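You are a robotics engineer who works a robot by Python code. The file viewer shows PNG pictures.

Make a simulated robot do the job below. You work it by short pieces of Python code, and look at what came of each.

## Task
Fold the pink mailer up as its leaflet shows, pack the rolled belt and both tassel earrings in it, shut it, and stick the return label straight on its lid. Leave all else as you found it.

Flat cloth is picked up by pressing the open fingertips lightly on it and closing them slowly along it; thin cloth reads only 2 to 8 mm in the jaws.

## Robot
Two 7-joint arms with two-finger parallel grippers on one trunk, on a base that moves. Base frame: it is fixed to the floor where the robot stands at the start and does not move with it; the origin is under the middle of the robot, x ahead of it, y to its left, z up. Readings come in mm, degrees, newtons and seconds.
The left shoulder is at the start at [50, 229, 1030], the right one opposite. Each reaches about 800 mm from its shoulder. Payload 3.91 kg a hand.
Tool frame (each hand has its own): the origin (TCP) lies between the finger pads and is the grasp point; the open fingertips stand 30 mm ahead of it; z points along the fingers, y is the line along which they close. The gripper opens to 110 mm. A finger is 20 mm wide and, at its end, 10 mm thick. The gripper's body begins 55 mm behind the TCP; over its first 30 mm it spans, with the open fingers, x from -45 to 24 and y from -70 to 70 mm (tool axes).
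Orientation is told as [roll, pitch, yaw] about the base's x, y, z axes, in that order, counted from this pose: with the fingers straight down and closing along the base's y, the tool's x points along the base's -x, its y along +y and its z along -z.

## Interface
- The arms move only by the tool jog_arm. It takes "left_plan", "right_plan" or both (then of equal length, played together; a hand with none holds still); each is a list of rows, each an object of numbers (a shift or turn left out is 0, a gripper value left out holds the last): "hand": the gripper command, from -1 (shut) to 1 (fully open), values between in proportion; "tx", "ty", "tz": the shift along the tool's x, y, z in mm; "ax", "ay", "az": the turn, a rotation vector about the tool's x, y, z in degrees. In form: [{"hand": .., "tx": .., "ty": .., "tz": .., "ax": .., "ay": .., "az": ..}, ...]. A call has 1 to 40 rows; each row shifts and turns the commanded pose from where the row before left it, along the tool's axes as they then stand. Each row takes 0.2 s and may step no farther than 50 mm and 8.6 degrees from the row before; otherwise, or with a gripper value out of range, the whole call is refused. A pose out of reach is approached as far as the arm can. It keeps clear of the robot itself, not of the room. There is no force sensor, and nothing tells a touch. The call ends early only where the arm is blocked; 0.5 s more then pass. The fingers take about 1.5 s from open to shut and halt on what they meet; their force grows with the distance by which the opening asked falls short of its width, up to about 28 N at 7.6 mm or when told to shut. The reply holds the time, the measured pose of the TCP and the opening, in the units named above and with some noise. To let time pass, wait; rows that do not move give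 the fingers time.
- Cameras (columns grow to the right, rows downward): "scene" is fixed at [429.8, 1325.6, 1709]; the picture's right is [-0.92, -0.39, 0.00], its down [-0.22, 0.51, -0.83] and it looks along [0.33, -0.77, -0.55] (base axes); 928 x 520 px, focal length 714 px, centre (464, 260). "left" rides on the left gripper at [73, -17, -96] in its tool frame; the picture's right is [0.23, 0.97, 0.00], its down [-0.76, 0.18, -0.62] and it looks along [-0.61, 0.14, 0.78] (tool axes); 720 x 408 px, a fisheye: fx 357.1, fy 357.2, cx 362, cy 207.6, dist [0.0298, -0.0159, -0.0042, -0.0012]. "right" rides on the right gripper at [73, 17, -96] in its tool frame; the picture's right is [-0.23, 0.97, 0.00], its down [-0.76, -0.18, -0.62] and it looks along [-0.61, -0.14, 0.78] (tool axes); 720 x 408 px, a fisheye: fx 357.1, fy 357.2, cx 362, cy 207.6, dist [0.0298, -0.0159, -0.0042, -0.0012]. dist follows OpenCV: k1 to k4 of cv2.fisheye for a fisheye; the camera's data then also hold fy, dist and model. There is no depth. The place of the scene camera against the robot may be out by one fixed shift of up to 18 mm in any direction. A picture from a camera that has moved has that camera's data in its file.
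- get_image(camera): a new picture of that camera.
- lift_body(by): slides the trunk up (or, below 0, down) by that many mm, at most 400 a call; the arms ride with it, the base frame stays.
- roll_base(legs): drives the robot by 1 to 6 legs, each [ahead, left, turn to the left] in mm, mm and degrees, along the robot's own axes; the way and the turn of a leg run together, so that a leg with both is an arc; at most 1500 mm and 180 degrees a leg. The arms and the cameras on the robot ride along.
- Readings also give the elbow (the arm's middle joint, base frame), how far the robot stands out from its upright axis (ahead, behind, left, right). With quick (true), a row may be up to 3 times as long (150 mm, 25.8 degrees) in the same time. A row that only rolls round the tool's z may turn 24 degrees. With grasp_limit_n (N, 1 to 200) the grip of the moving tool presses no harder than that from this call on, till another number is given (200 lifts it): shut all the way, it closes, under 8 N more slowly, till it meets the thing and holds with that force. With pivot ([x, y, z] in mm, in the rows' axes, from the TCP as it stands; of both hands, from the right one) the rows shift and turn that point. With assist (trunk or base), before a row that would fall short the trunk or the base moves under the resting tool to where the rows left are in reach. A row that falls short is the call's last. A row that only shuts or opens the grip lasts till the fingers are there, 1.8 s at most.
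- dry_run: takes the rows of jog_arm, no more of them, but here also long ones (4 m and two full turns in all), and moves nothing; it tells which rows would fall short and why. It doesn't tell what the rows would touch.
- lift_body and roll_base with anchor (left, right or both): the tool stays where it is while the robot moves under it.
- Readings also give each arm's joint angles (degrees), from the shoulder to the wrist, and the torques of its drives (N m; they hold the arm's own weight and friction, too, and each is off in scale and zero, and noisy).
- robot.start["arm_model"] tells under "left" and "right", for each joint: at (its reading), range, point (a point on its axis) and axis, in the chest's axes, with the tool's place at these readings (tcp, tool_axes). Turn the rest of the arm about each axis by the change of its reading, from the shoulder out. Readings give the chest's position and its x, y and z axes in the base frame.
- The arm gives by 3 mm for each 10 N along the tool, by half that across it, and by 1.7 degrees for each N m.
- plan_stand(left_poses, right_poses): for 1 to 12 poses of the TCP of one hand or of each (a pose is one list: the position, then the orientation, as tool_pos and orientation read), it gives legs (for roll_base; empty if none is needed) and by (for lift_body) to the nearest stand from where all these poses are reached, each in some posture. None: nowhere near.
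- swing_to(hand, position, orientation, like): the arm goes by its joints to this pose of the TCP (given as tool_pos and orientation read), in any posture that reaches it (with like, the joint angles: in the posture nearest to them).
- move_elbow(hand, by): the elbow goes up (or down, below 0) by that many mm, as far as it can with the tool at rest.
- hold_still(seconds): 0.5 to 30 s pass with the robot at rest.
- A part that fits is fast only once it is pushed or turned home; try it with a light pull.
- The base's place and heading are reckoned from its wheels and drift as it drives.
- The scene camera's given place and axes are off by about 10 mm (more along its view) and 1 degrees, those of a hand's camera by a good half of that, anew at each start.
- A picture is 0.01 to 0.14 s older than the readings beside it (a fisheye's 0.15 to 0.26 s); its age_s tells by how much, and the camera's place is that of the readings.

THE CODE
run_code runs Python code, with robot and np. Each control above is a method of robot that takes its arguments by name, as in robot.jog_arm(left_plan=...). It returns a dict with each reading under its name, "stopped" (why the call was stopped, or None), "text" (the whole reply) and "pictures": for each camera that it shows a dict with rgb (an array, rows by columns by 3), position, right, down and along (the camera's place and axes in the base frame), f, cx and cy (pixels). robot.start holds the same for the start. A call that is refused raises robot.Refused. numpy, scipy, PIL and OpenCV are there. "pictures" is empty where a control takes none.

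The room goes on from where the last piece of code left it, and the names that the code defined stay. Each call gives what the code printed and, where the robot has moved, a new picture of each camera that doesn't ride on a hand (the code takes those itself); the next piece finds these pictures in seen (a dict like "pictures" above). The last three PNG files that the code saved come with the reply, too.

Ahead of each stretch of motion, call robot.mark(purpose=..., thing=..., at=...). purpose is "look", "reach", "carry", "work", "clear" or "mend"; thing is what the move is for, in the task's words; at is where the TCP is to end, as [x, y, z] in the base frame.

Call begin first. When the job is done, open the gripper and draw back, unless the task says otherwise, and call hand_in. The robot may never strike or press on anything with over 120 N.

Request:
begin()

```text
The code runs in /workdir/runs/start0.
time_s: 0.0
left_tool_pos: [425.4, 202.9, 1046.8]
left_orientation: [0.0, 0.1, -0.1]
left_gripper_width: 110.1
left_joint angles: [106.7, 43.4, -73.6, 98.2, 107.6, -115.2, 60.5]
left_joint torques: [10.24, -0.34, 6.02, -0.77, 0.19, -0.08, 0.06]
left_elbow: [278.9, 430.2, 1105.2]
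right_tool_pos: [393.2, -230.5, 1033.9]
right_orientation: [0.1, 0.0, -0.1]
right_gripper_width: 109.9
right_joint angles: [-25.1, 138.2, 43.0, 107.2, -47.3, 84.1, -136.6]
right_joint torques: [8.92, 3.67, 4.47, -4.14, 0.04, 0.03, -0.01]
right_elbow: [163.3, -426.2, 1242.9]
trunk travel left (down, up): [-250.0, 253.0]
robot x, y, heading: [-0.9, -2.3, -0.2]
stands out: [472.0, 295.0, 497.0, 500.0]
chest position: [0.4, -0.2, 1028.8]
chest axes: [[1.0, 0.0, 0.0], [0.0, 1.0, 0.0], [0.0, 0.0, 1.0]]
at 0 s; pictures: scene
```

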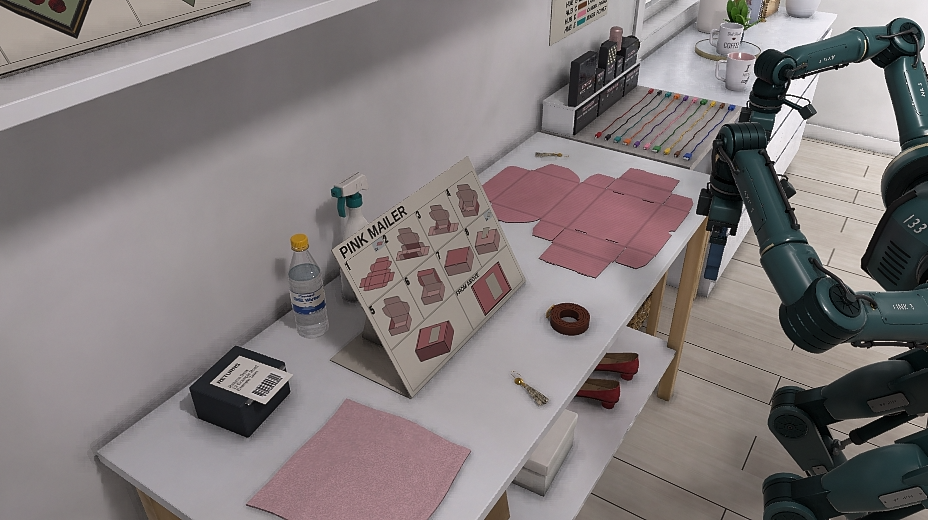

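```python
import numpy as np, cv2
from PIL import Image
print(robot.start.keys())
for k,v in robot.start.items():
    if k not in('pictures','text'): print(k,v)
def save(p,name,scale=1,crop=None):
    im=Image.fromarray(p['rgb'])
    if crop: im=im.crop(crop)
    if scale!=1: im=im.resize((int(im.width*scale),int(im.height*scale)),Image.LANCZOS)
    im.save(name)
L=robot.get_image(camera='left'); R=robot.get_image(camera='right')
print(L.keys())
pl=L['pictures']['left']; pr=R['pictures']['right']
print({k:v for k,v in pl.items() if k!='rgb'})
S=robot.start['pictures']['scene']
print({k:v for k,v in S.items() if k!='rgb'})
save(pl,'l.png',2); save(pr,'r.png',2); save(S,'s.png',4,(320,140,560,410))
```

```text
dict_keys(['stopped', 'text', 'time_s', 'left_tool_pos', 'left_orientation', 'left_gripper_width', 'left_joint angles', 'left_joint torques', 'left_elbow', 'right_tool_pos', 'right_orientation', 'right_gripper_width', 'right_joint angles', 'right_joint torques', 'right_elbow', 'trunk travel left (down, up)', 'robot x, y, heading', 'stands out', 'chest position', 'chest axes', 'pictures', 'arm_model'])
stopped None
time_s 0.0
left_tool_pos [425.4, 202.9, 1046.8]
left_orientation [0.0, 0.1, -0.1]
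left_gripper_width 110.1
left_joint angles [106.7, 43.4, -73.6, 98.2, 107.6, -115.2, 60.5]
left_joint torques [10.24, -0.34, 6.02, -0.77, 0.19, -0.08, 0.06]
left_elbow [278.9, 430.2, 1105.2]
right_tool_pos [393.2, -230.5, 1033.9]
right_orientation [0.1, 0.0, -0.1]
right_gripper_width 109.9
right_joint angles [-25.1, 138.2, 43.0, 107.2, -47.3, 84.1, -136.6]
right_joint torques [8.92, 3.67, 4.47, -4.14, 0.04, 0.03, -0.01]
right_elbow [163.3, -426.2, 1242.9]
trunk travel left (down, up) [-250.0, 253.0]
robot x, y, heading [-0.9, -2.3, -0.2]
stands out [472.0, 295.0, 497.0, 500.0]
chest position [0.4, -0.2, 1028.8]
chest axes [[1.0, 0.0, 0.0], [0.0, 1.0, 0.0], [0.0, 0.0, 1.0]]
arm_model {'left': {'at': [106.72, 43.45, -73.61, 98.17, 107.55, -115.17, 60.51], 'range': [[-66.0, 170.0], [-23.0, 147.0], [-147.0, 147.0], [2.0, 144.0], [-164.0, 164.0], [-115.0, 115.0], [-172.0, 172.0]], 'point': [[50.0, 164.6, 0.0], [50.0, 229.0, 0.0], [114.7, 293.0, 19.4], [276.6, 428.3, 74.0], [334.7, 364.3, 120.3], [425.8, 203.7, 207.1], [425.7, 203.7, 152.1]], 'axis': [[0.0, -1.0, 0.0], [-0.2878, 0.0, 0.9577], [-0.6953, -0.6877, -0.2089], [0.4619, -0.2048, -0.863], [-0.4463, 0.7872, -0.4257], [-0.8701, -0.4928, 0.0008], [0.0005, 0.0008, 1.0]], 'slides': [False, False, False, False, False, False, False], 'tcp': [425.7, 203.6, 17.1], 'tool_axes': [[-1.0, -0.0007, 0.0005], [-0.0007, 1.0, -0.0008], [-0.0005, -0.0008, -1.0]]}, 'right': {'at': [-25.14, 138.16, 43.04, 107.23, -47.33, 84.09, -136.59], 'range': [[-66.0, 170.0], [-23.0, 147.0], [-147.0, 147.0], [2.0, 144.0], [-164.0, 164.0], [-115.0, 115.0], [-172.0, 172.0]], 'point': [[50.0, -164.6, 0.0], [50.0, -229.0, 0.0], [79.4, -291.0, 62.7], [165.2, -425.6, 211.1], [245.7, -369.8, 214.7], [393.2, -230.4, 193.8], [393.2, -230.4, 138.8]], 'axis': [[0.0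, -1.0, 0.0], [-0.9053, 0.0, 0.4249], [0.3165, -0.6671, 0.6744], [-0.4107, 0.5445, 0.7313], [0.723, 0.6832, -0.1027], [-0.6868, 0.7268, -0.0001], [0.0003, 0.0001, -1.0]], 'slides': [False, False, False, False, False, False, False], 'tcp': [393.3, -230.4, 3.8], 'tool_axes': [[-1.0, 0.0005, -0.0003], [0.0005, 1.0, 0.0001], [0.0003, 0.0001, -1.0]]}}
dict_keys(['stopped', 'text', 'taken', 'pictures'])
{'position': array([ 354.2,  186.1, 1142.2]), 'right': array([-2.273e-01,  9.738e-01,  2.000e-04]), 'down': array([0.7615, 0.1776, 0.6233]), 'along': array([ 0.607 ,  0.1417, -0.7819]), 'f': 357.1, 'cx': 362.0, 'cy': 207.6, 'fy': 357.2, 'dist': array([ 0.0298, -0.0159, -0.0042, -0.0012]), 'model': 'fisheye', 'age_s': 0.217}
{'position': array([ 429.8, 1325.6, 1709. ]), 'right': array([-0.9201, -0.3916,  0.    ]), 'down': array([-0.2164,  0.5084, -0.8335]), 'along': array([ 0.3264, -0.7669, -0.5526]), 'f': 714.3, 'cx': 464.0, 'cy': 260.0, 'age_s': 0.029}
at 0 s; pictures: l.png, r.png, s.png
```

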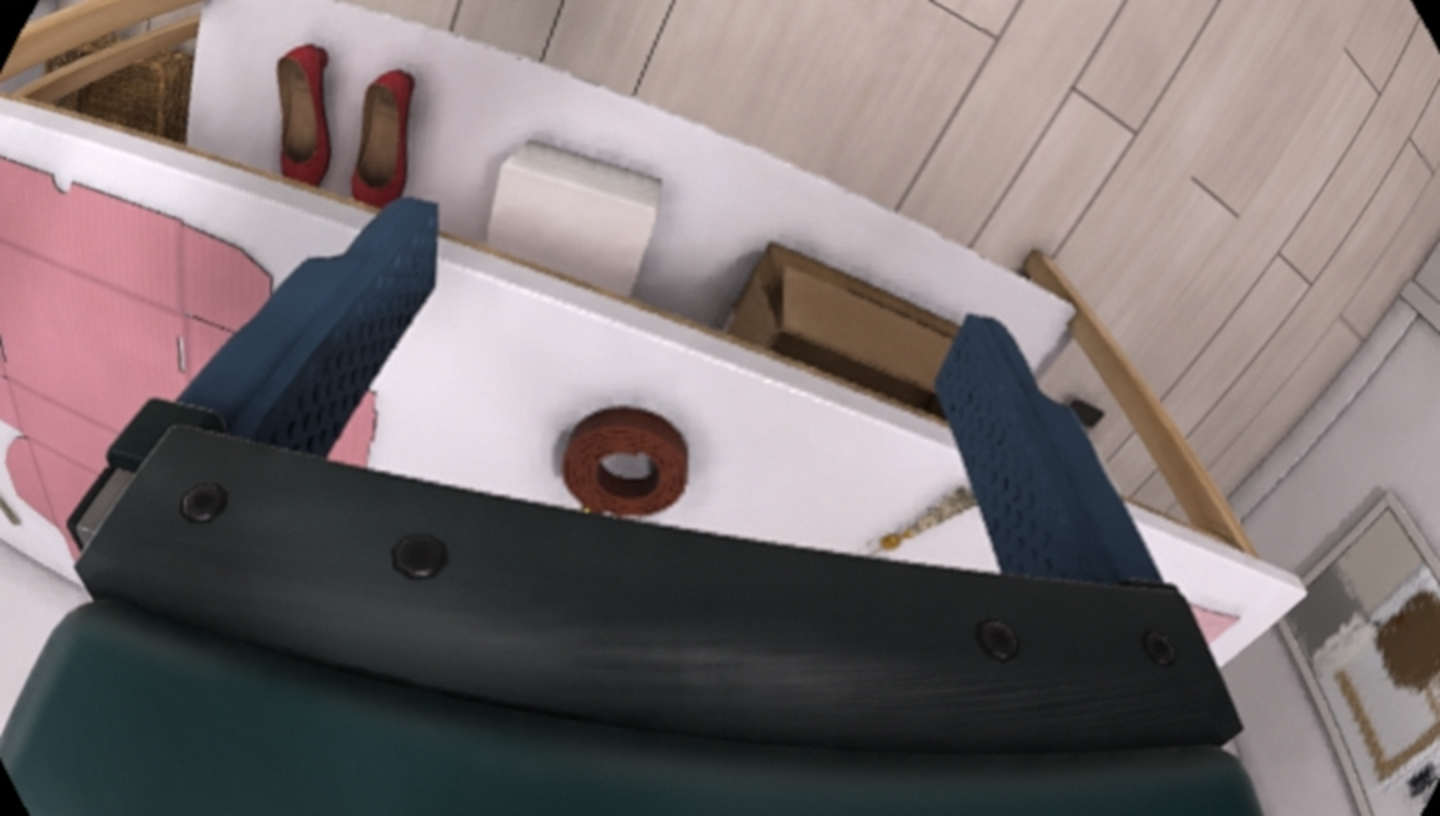

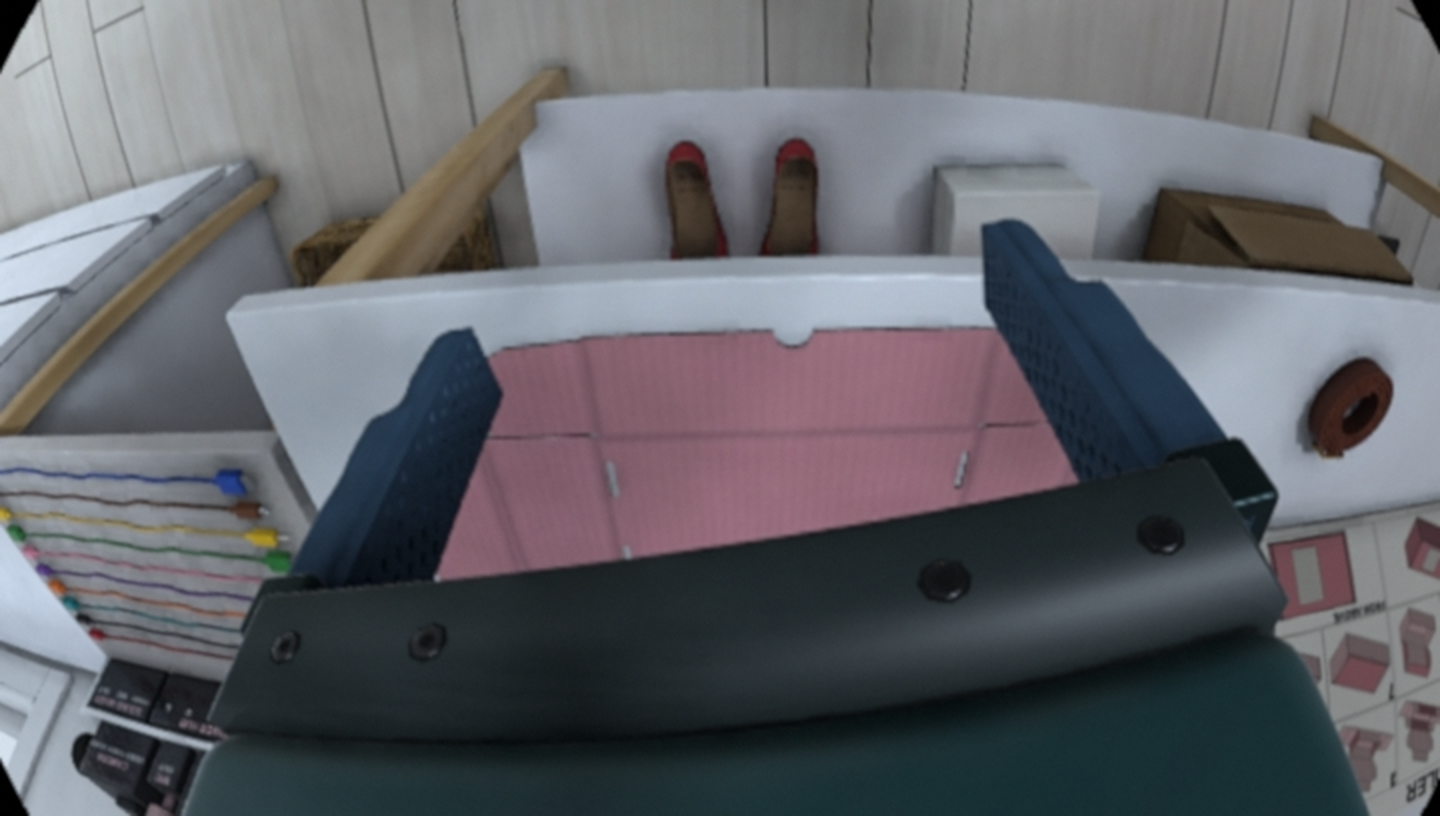

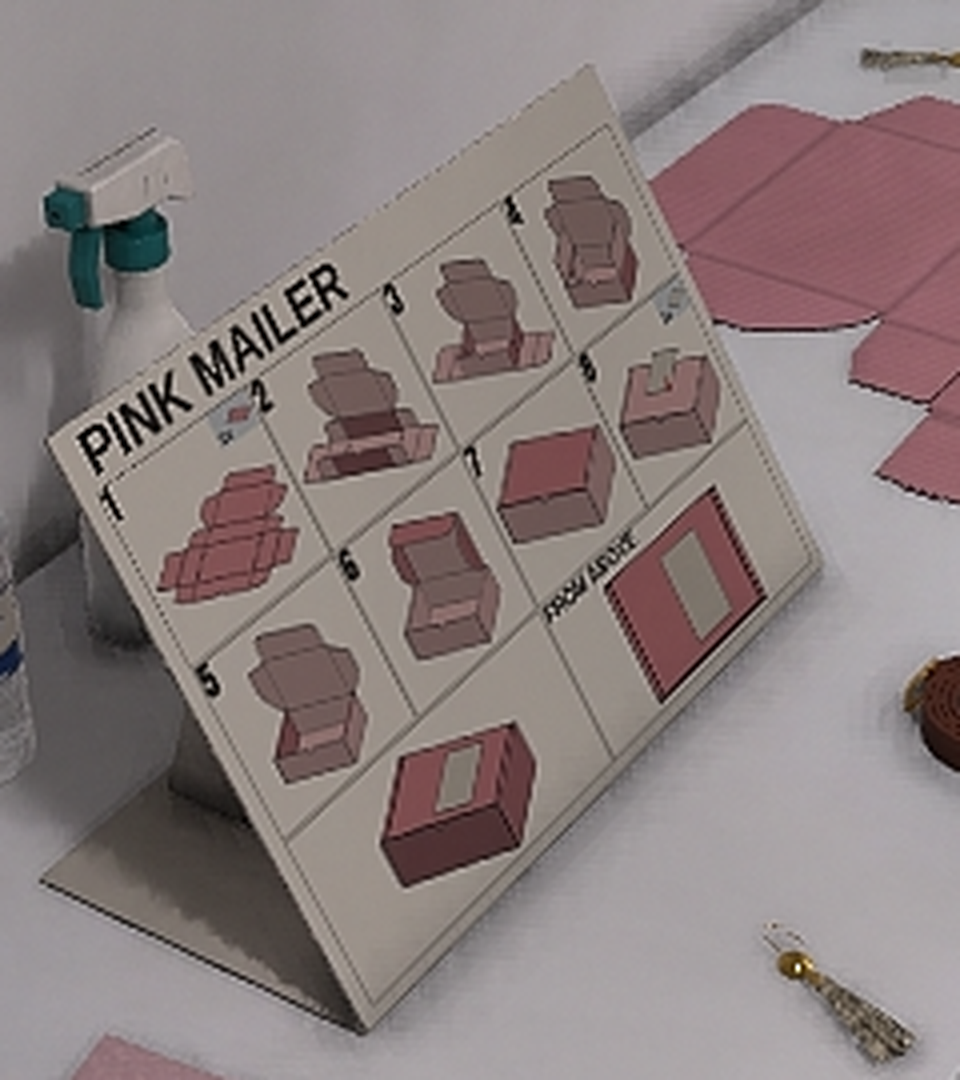

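```python
from scipy.spatial.transform import Rotation as Rot
from scipy.optimize import least_squares
def ray(p,u,v):
    if p.get('model')=='fisheye':
        K=np.array([[p['f'],0,p['cx']],[0,p['fy'],p['cy']],[0,0,1.]])
        x=(u-p['cx'])/p['f']; y=(v-p['cy'])/p['fy']; td=np.hypot(x,y); k=p['dist']; t=td
        for i in range(20):
            f=t*(1+k[0]*t**2+k[1]*t**4+k[2]*t**6+k[3]*t**8)-td
            t-=f/(1+3*k[0]*t**2+5*k[1]*t**4+7*k[2]*t**6+9*k[3]*t**8)
        s=np.sin(t)/max(td,1e-9); d=np.array([x*s,y*s,np.cos(t)])
    else:
        d=np.array([(u-p['cx'])/p['f'],(v-p['cy'])/p['f'],1.])
    w=d[0]*np.array(p['right'])+d[1]*np.array(p['down'])+d[2]*np.array(p['along'])
    return np.array(p['position'],float), w/np.linalg.norm(w)
def proj(p,P):
    P=np.asarray(P,float); d=P-np.array(p['position'])
    x=d@np.array(p['right']); y=d@np.array(p['down']); z=d@np.array(p['along'])
    if p.get('model')=='fisheye':
        r=np.hypot(x,y); t=np.arctan2(r,z); k=p['dist']
        td=t*(1+k[0]*t**2+k[1]*t**4+k[2]*t**6+k[3]*t**8); s=td/np.maximum(r,1e-9)
        return np.stack([p['cx']+p['f']*x*s,p['cy']+p['fy']*y*s],-1)
    return np.stack([p['cx']+p['f']*x/z,p['cy']+p['f']*y/z],-1)
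def onz(p,u,v,z):
    o,d=ray(p,u,v); return o+d*(z-o[2])/d[2]
def tri(*obs):
    A=np.zeros((3,3));b=np.zeros(3); rs=[]
    for p,u,v in obs:
        o,d=ray(p,u,v); M=np.eye(3)-np.outer(d,d); A+=M;b+=M@o; rs.append((o,M))
    X=np.linalg.solve(A,b); return X,[round(float(np.linalg.norm(M@(X-o))),1) for o,M in rs]
def grab(cam,n=1):
    ps=[robot.get_image(camera=cam)['pictures'][cam] for i in range(n)]
    p=dict(ps[-1]); p['rgb']=np.mean([q['rgb'].astype(float) for q in ps],0).round().astype(np.uint8); return p
def ortho(p,x0,x1,y0,y1,z,s=2,name=None,grid=50):
    # top view: up = +x, left=+y
    xs=np.arange(x1,x0,-1/s); ys=np.arange(y1,y0,-1/s)
    X,Y=np.meshgrid(xs,ys,indexing='ij'); P=np.stack([X,Y,np.full_like(X,z)],-1)
    uv=proj(p,P).astype(np.float32)
    im=cv2.remap(p['rgb'],uv[...,0],uv[...,1],cv2.INTER_CUBIC)
    if grid:
        for x in np.arange(np.ceil(x0/grid)*grid,x1,grid):
            r=int((x1-x)*s); cv2.line(im,(0,r),(12,r),(255,255,0),1); cv2.putText(im,str(int(x)),(14,r+4),0,0.4,(255,255,0),1)
            for y in np.arange(np.ceil(y0/grid)*grid,y1,grid):
                c=int((y1-y)*s); cv2.drawMarker(im,(c,r),(0,200,0),cv2.MARKER_CROSS,7,1)
        for y in np.arange(np.ceil(y0/grid)*grid,y1,grid):
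            c=int((y1-y)*s); cv2.putText(im,str(int(y)),(c-12,12),0,0.4,(255,255,0),1)
    if name: Image.fromarray(im).save(name)
    return im
np.set_printoptions(precision=1,suppress=True)
S0=grab('scene',8); L0=grab('left',4); R0=grab('right',4)
print('belt',tri((S0,569,314),(L0,313,234),(R0,679,204)))
print('notch',tri((L0,31.5,95),(R0,396.5,173)))
print('slot',tri((L0,91,177),(R0,480.5,235)))
print('tablecorner',tri((L0,652,296),(R0,480.5,235)))
src=np.float32([[320+47/4,140+440/4],[320+590/4,140+63/4],[320+820/4,140+568/4],[320+367/4,140+1032/4]])-0.5
W,H=1500,1200
M=cv2.getPerspectiveTransform(src,np.float32([[0,0],[W,0],[W,H],[0,H]]))
Image.fromarray(cv2.warpPerspective(S0['rgb'],M,(W,H),flags=cv2.INTER_CUBIC)).save('leaf.png')
save(S0,'s1.png',5,(470,135,720,290))
save(S0,'s2.png',8,(180,335,310,445))
```

```text
belt (array([672.9, 195.1, 815.8]), [10.9, 7.5, 4.2])
notch (array([ 536.8, -225. ,  799.4]), [2.7, 2.7])
slot (array([ 655.1, -133.4,  800.3]), [2.1, 2.1])
tablecorner (array([ 123. , -263.2, 1343.6]), [12.7, 12.7])
at 0 s; pictures: leaf.png, s1.png, s2.png
```

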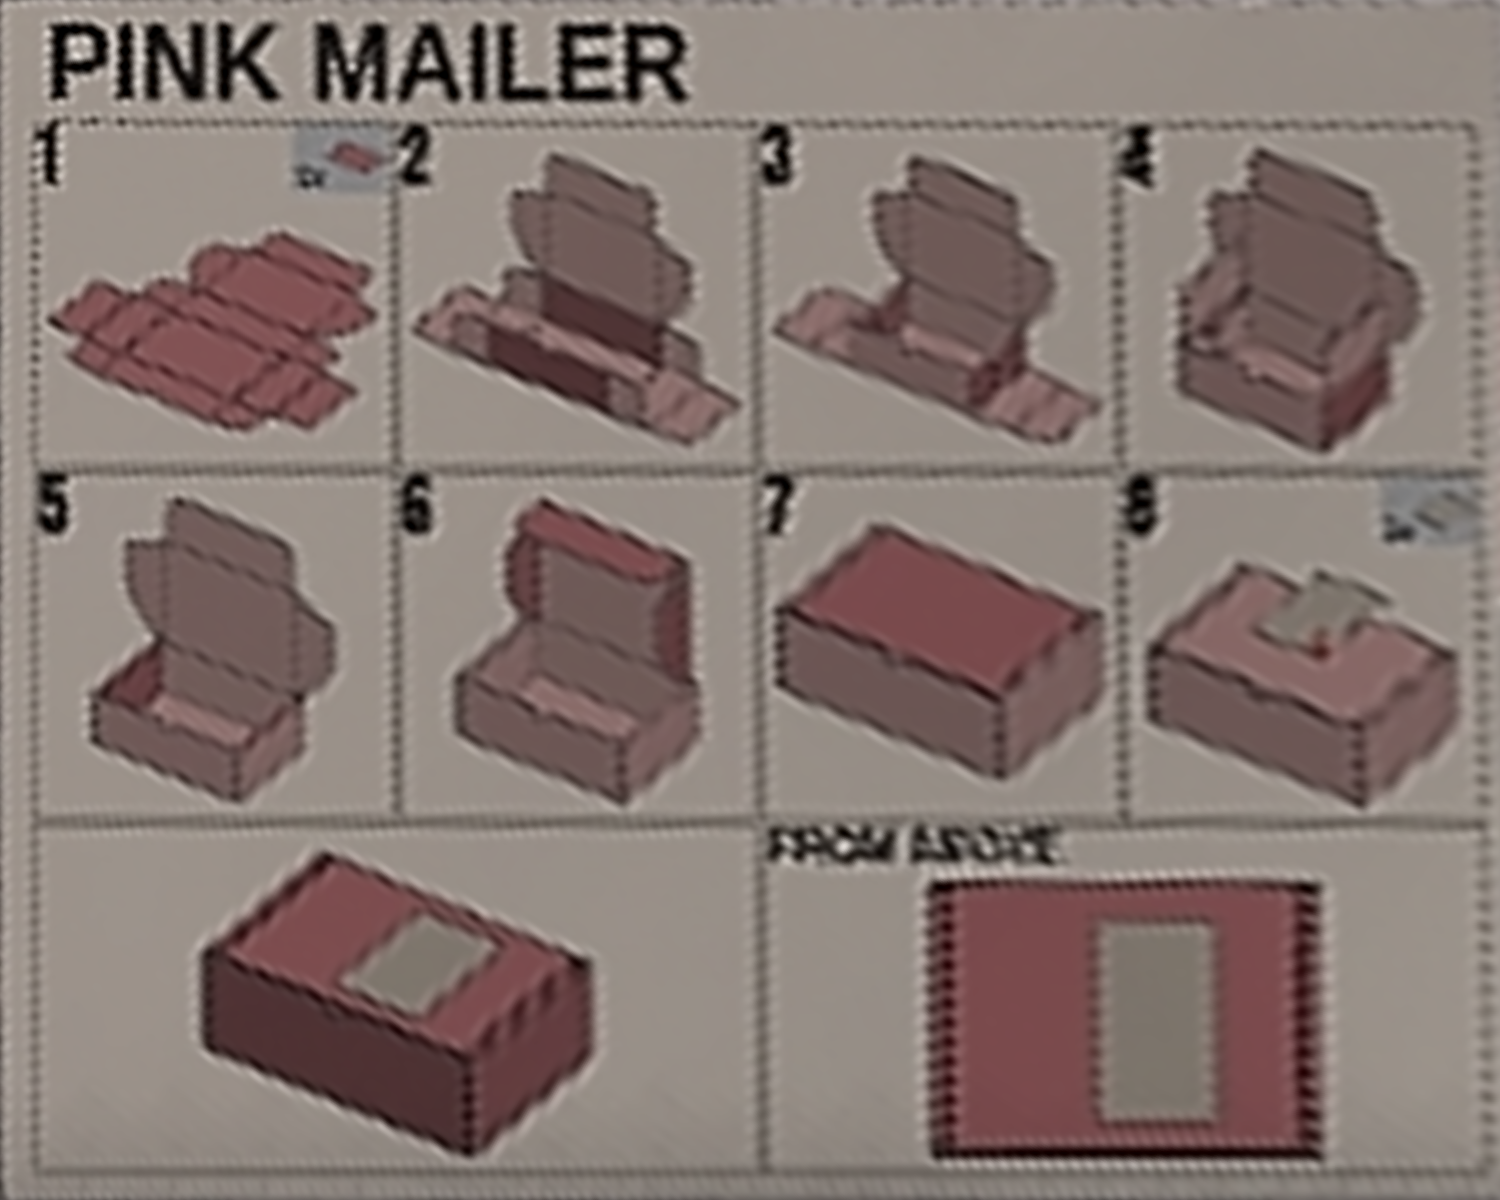

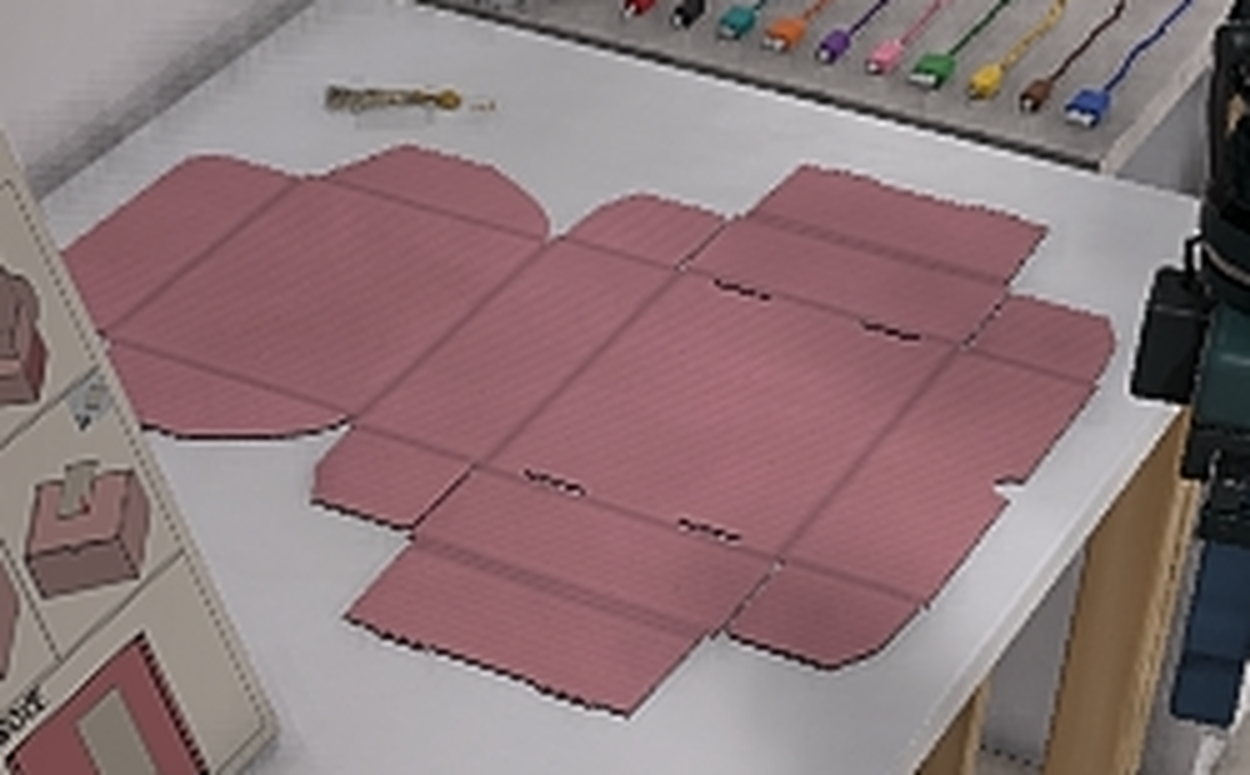

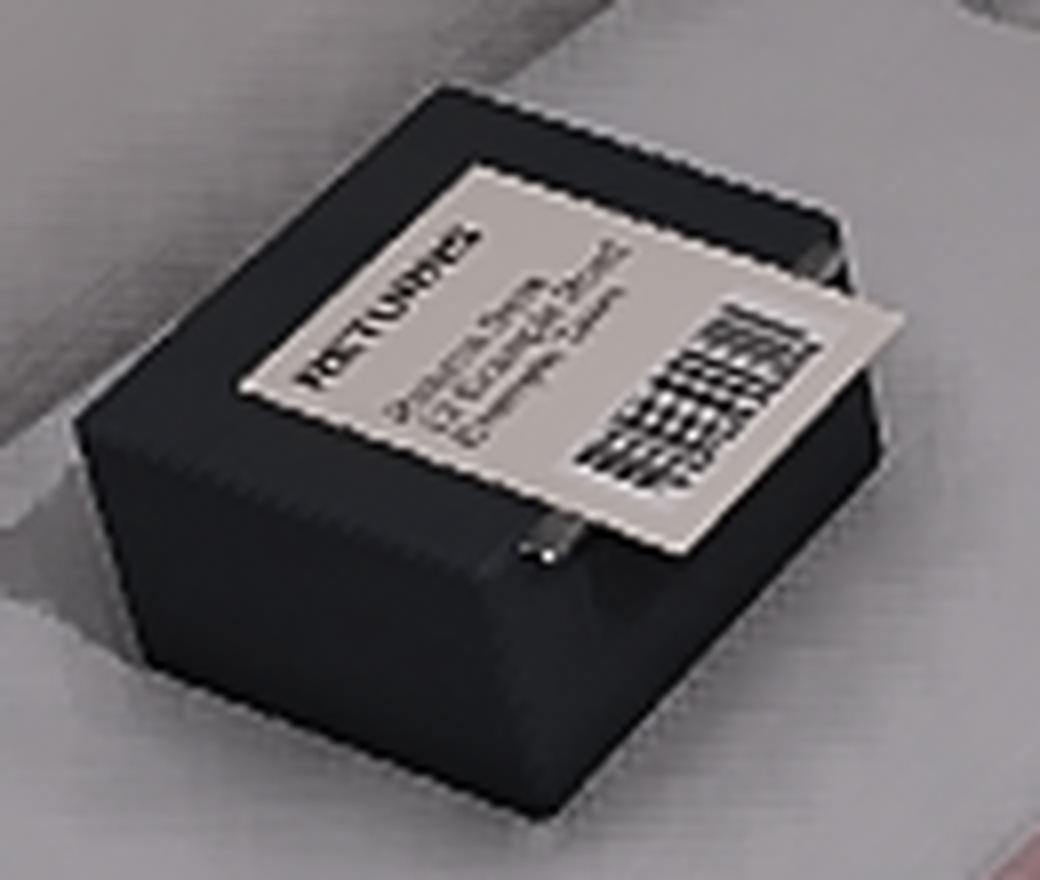

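```python
ortho(S0,480,1180,-560,100,800,2,'o1.png')
ortho(R0,480,900,-560,300,800,2,'o2.png')
ortho(S0,480,1180,-560,1100,800,1,'o3.png',100)
```

```text
at 0 s; pictures: o1.png, o2.png, o3.png
```

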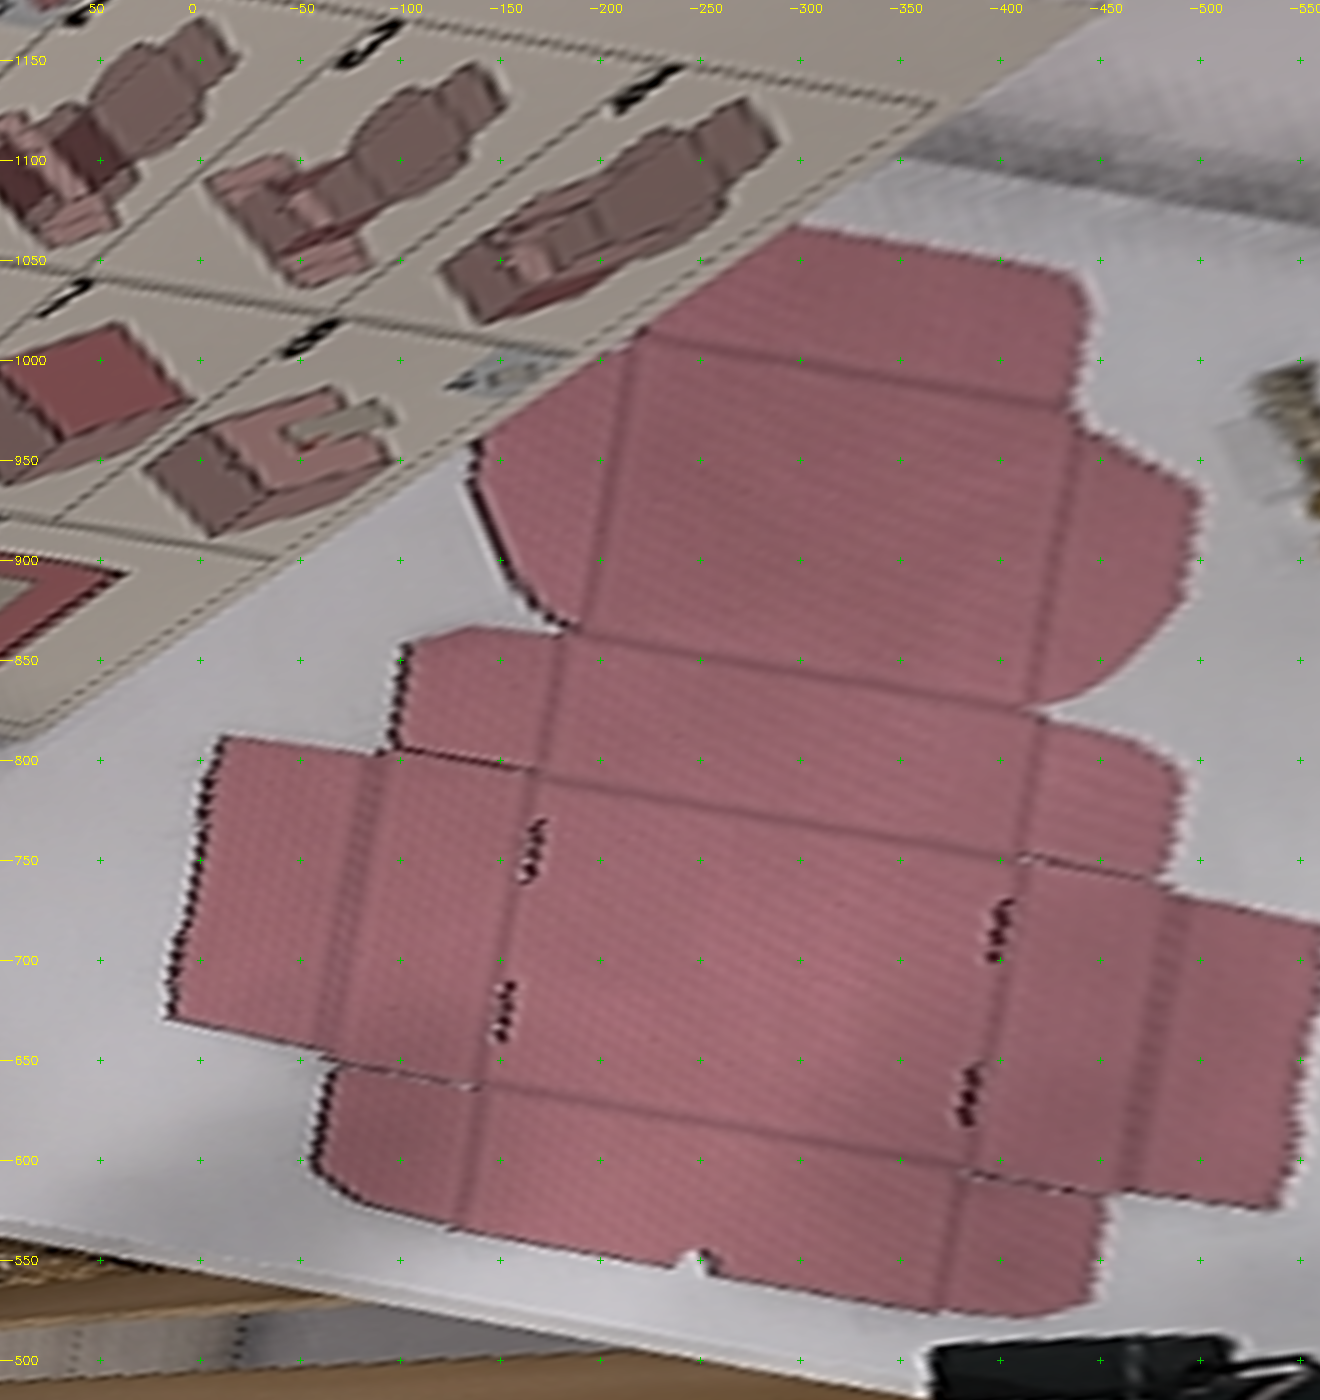

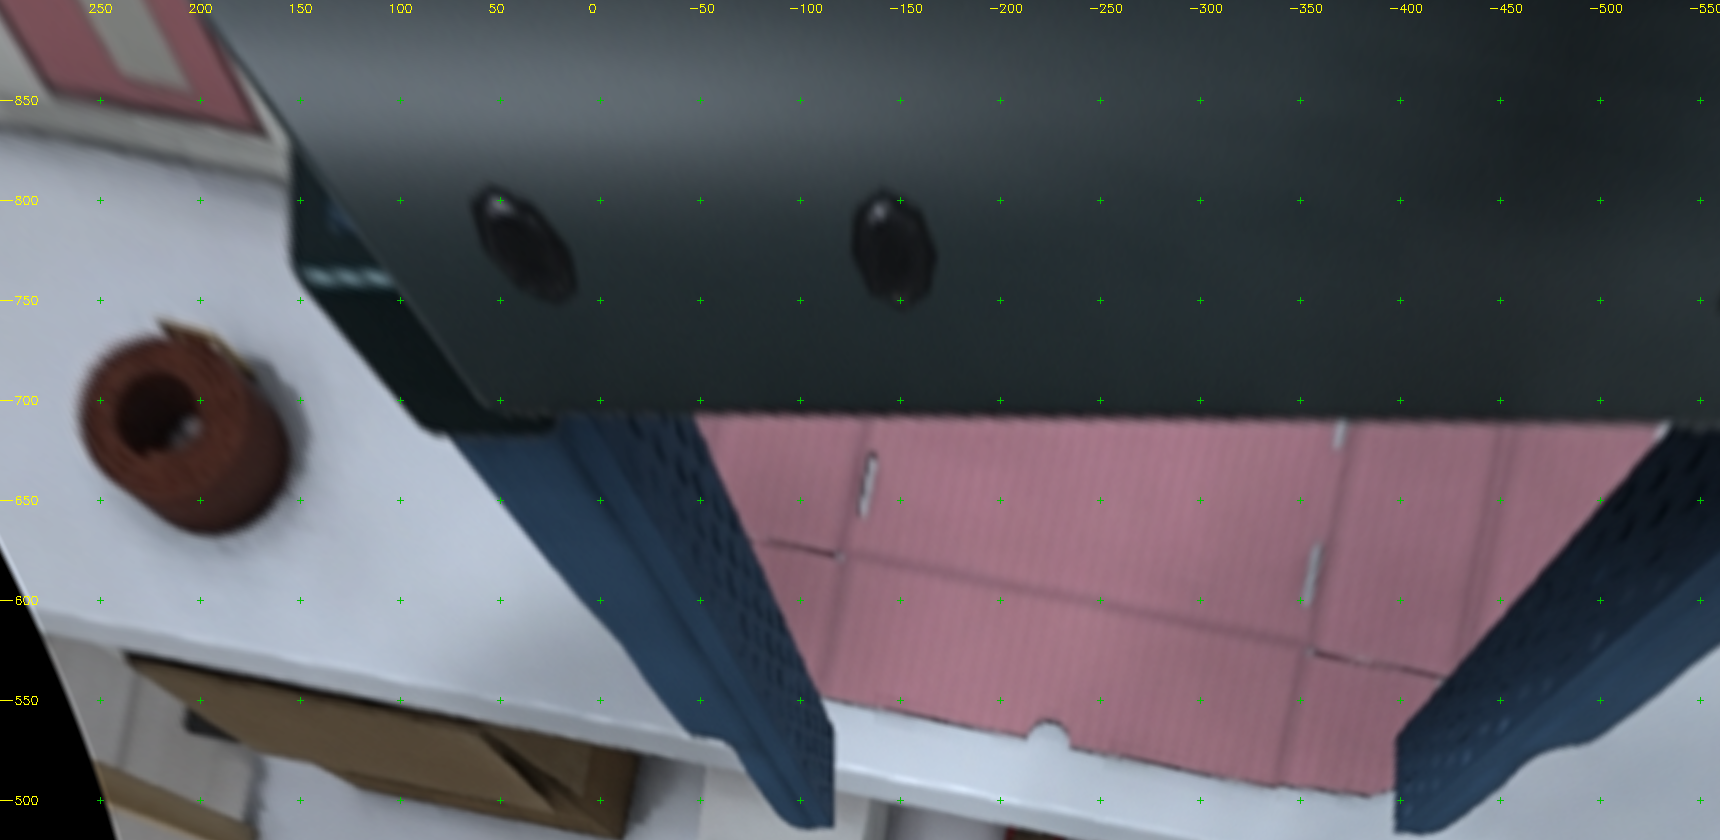

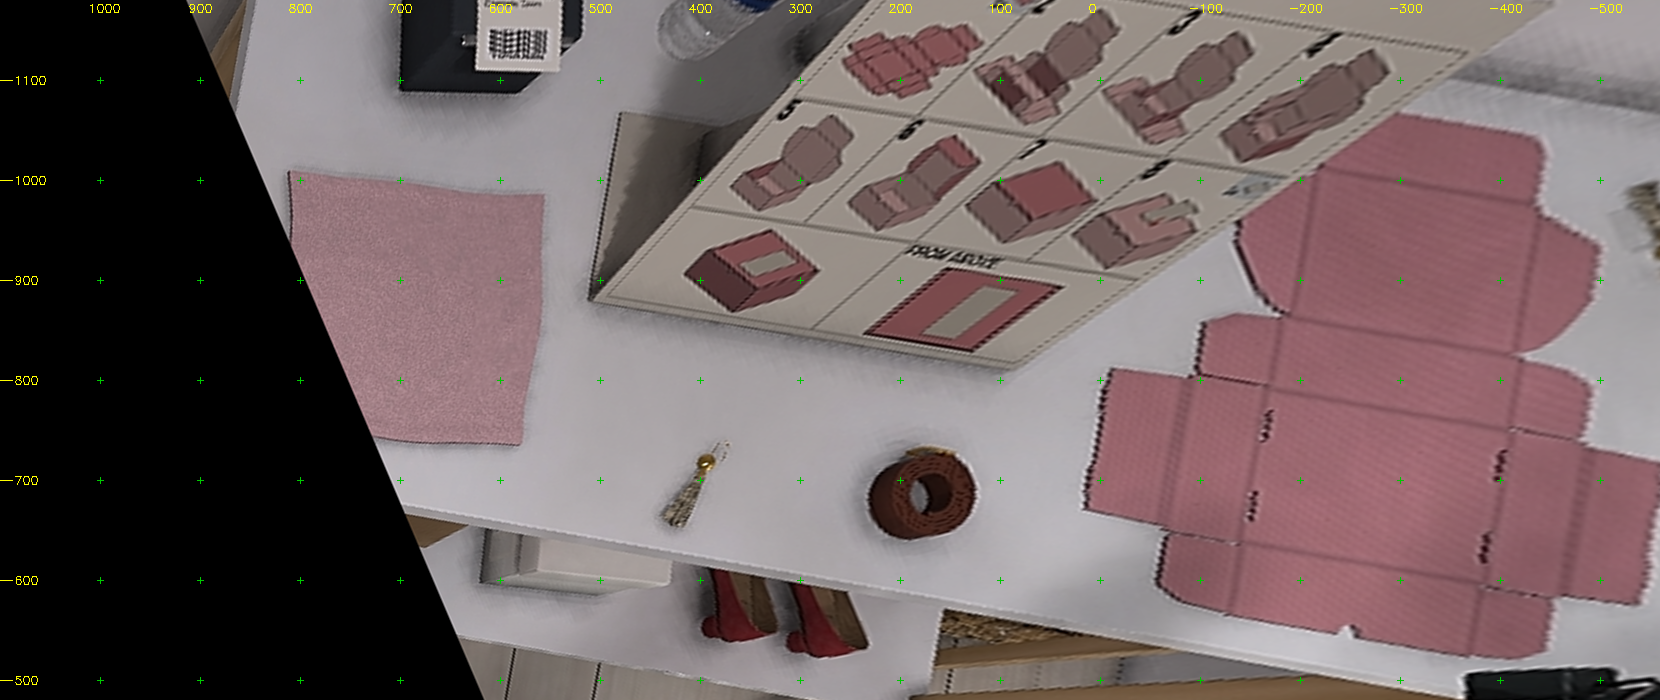

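```python
R0T=np.diag([-1.,1,-1])
def Rof(o): return Rot.from_euler('xyz',o,degrees=True).as_matrix()@R0T
def oof(R): return Rot.from_matrix(R@R0T).as_euler('xyz',degrees=True)
st=robot.start
def toolcam(p,pos,ori):
    R=Rof(ori); q=dict(p); q['position']=R.T@(np.array(p['position'])-pos)
    for k in('right','down','along'): q[k]=R.T@np.array(p[k])
    return q
Rt=toolcam(R0,st['right_tool_pos'],st['right_orientation']); Lt=toolcam(L0,st['left_tool_pos'],st['left_orientation'])
print(Rt['position'],Lt['position'])
def ony(p,y,name):
    s=10; xs=np.arange(-30,30,1/s); zs=np.arange(45,-60,-1/s)
    Z,X=np.meshgrid(zs,xs,indexing='ij'); P=np.stack([X,np.full_like(X,y),Z],-1)
    uv=proj(p,P).astype(np.float32); im=cv2.remap(p['rgb'],uv[...,0],uv[...,1],cv2.INTER_CUBIC)
    im=(255*(im/255.)**0.6).astype(np.uint8)
    for x in range(-20,21,10):
        for z in range(-50,41,10):
            cv2.drawMarker(im,(int((x+30)*s),int((45-z)*s)),(255,255,0) if (x==0 and z==0) else (0,255,0),cv2.MARKER_CROSS,9,1)
    return im
Image.fromarray(np.hstack([ony(Rt,-55,''),ony(Rt,55,''),ony(Lt,-55,''),ony(Lt,55,'')])).save('f.png')
save(S0,'s1.png',6,(680,60,840,320))
for y in(0,100,150):
    for uv in[(769,420),(763,490),(860,270)]:
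        o,d=ray(S0,*uv); print(y,uv,o+d*(y-o[1])/d[1])
ortho(L0,480,1100,-560,600,800,1.5,'o2.png')
```

```text
[ 70.7  17.2 -95.9] [ 71.3 -16.9 -95.3]
0 (769, 420) [244.    0.  514.2]
0 (763, 490) [207.9   0.  290.3]
0 (860, 270) [176.4   0.  943.3]
100 (769, 420) [258.  100.  604.3]
100 (763, 490) [224.6 100.  397.3]
100 (860, 270) [ 195.5  100.  1001.1]
150 (769, 420) [265.1 150.  649.4]
150 (763, 490) [233.  150.  450.9]
150 (860, 270) [ 205.1  150.  1029.9]
at 0 s; pictures: s1.png, o2.png
```

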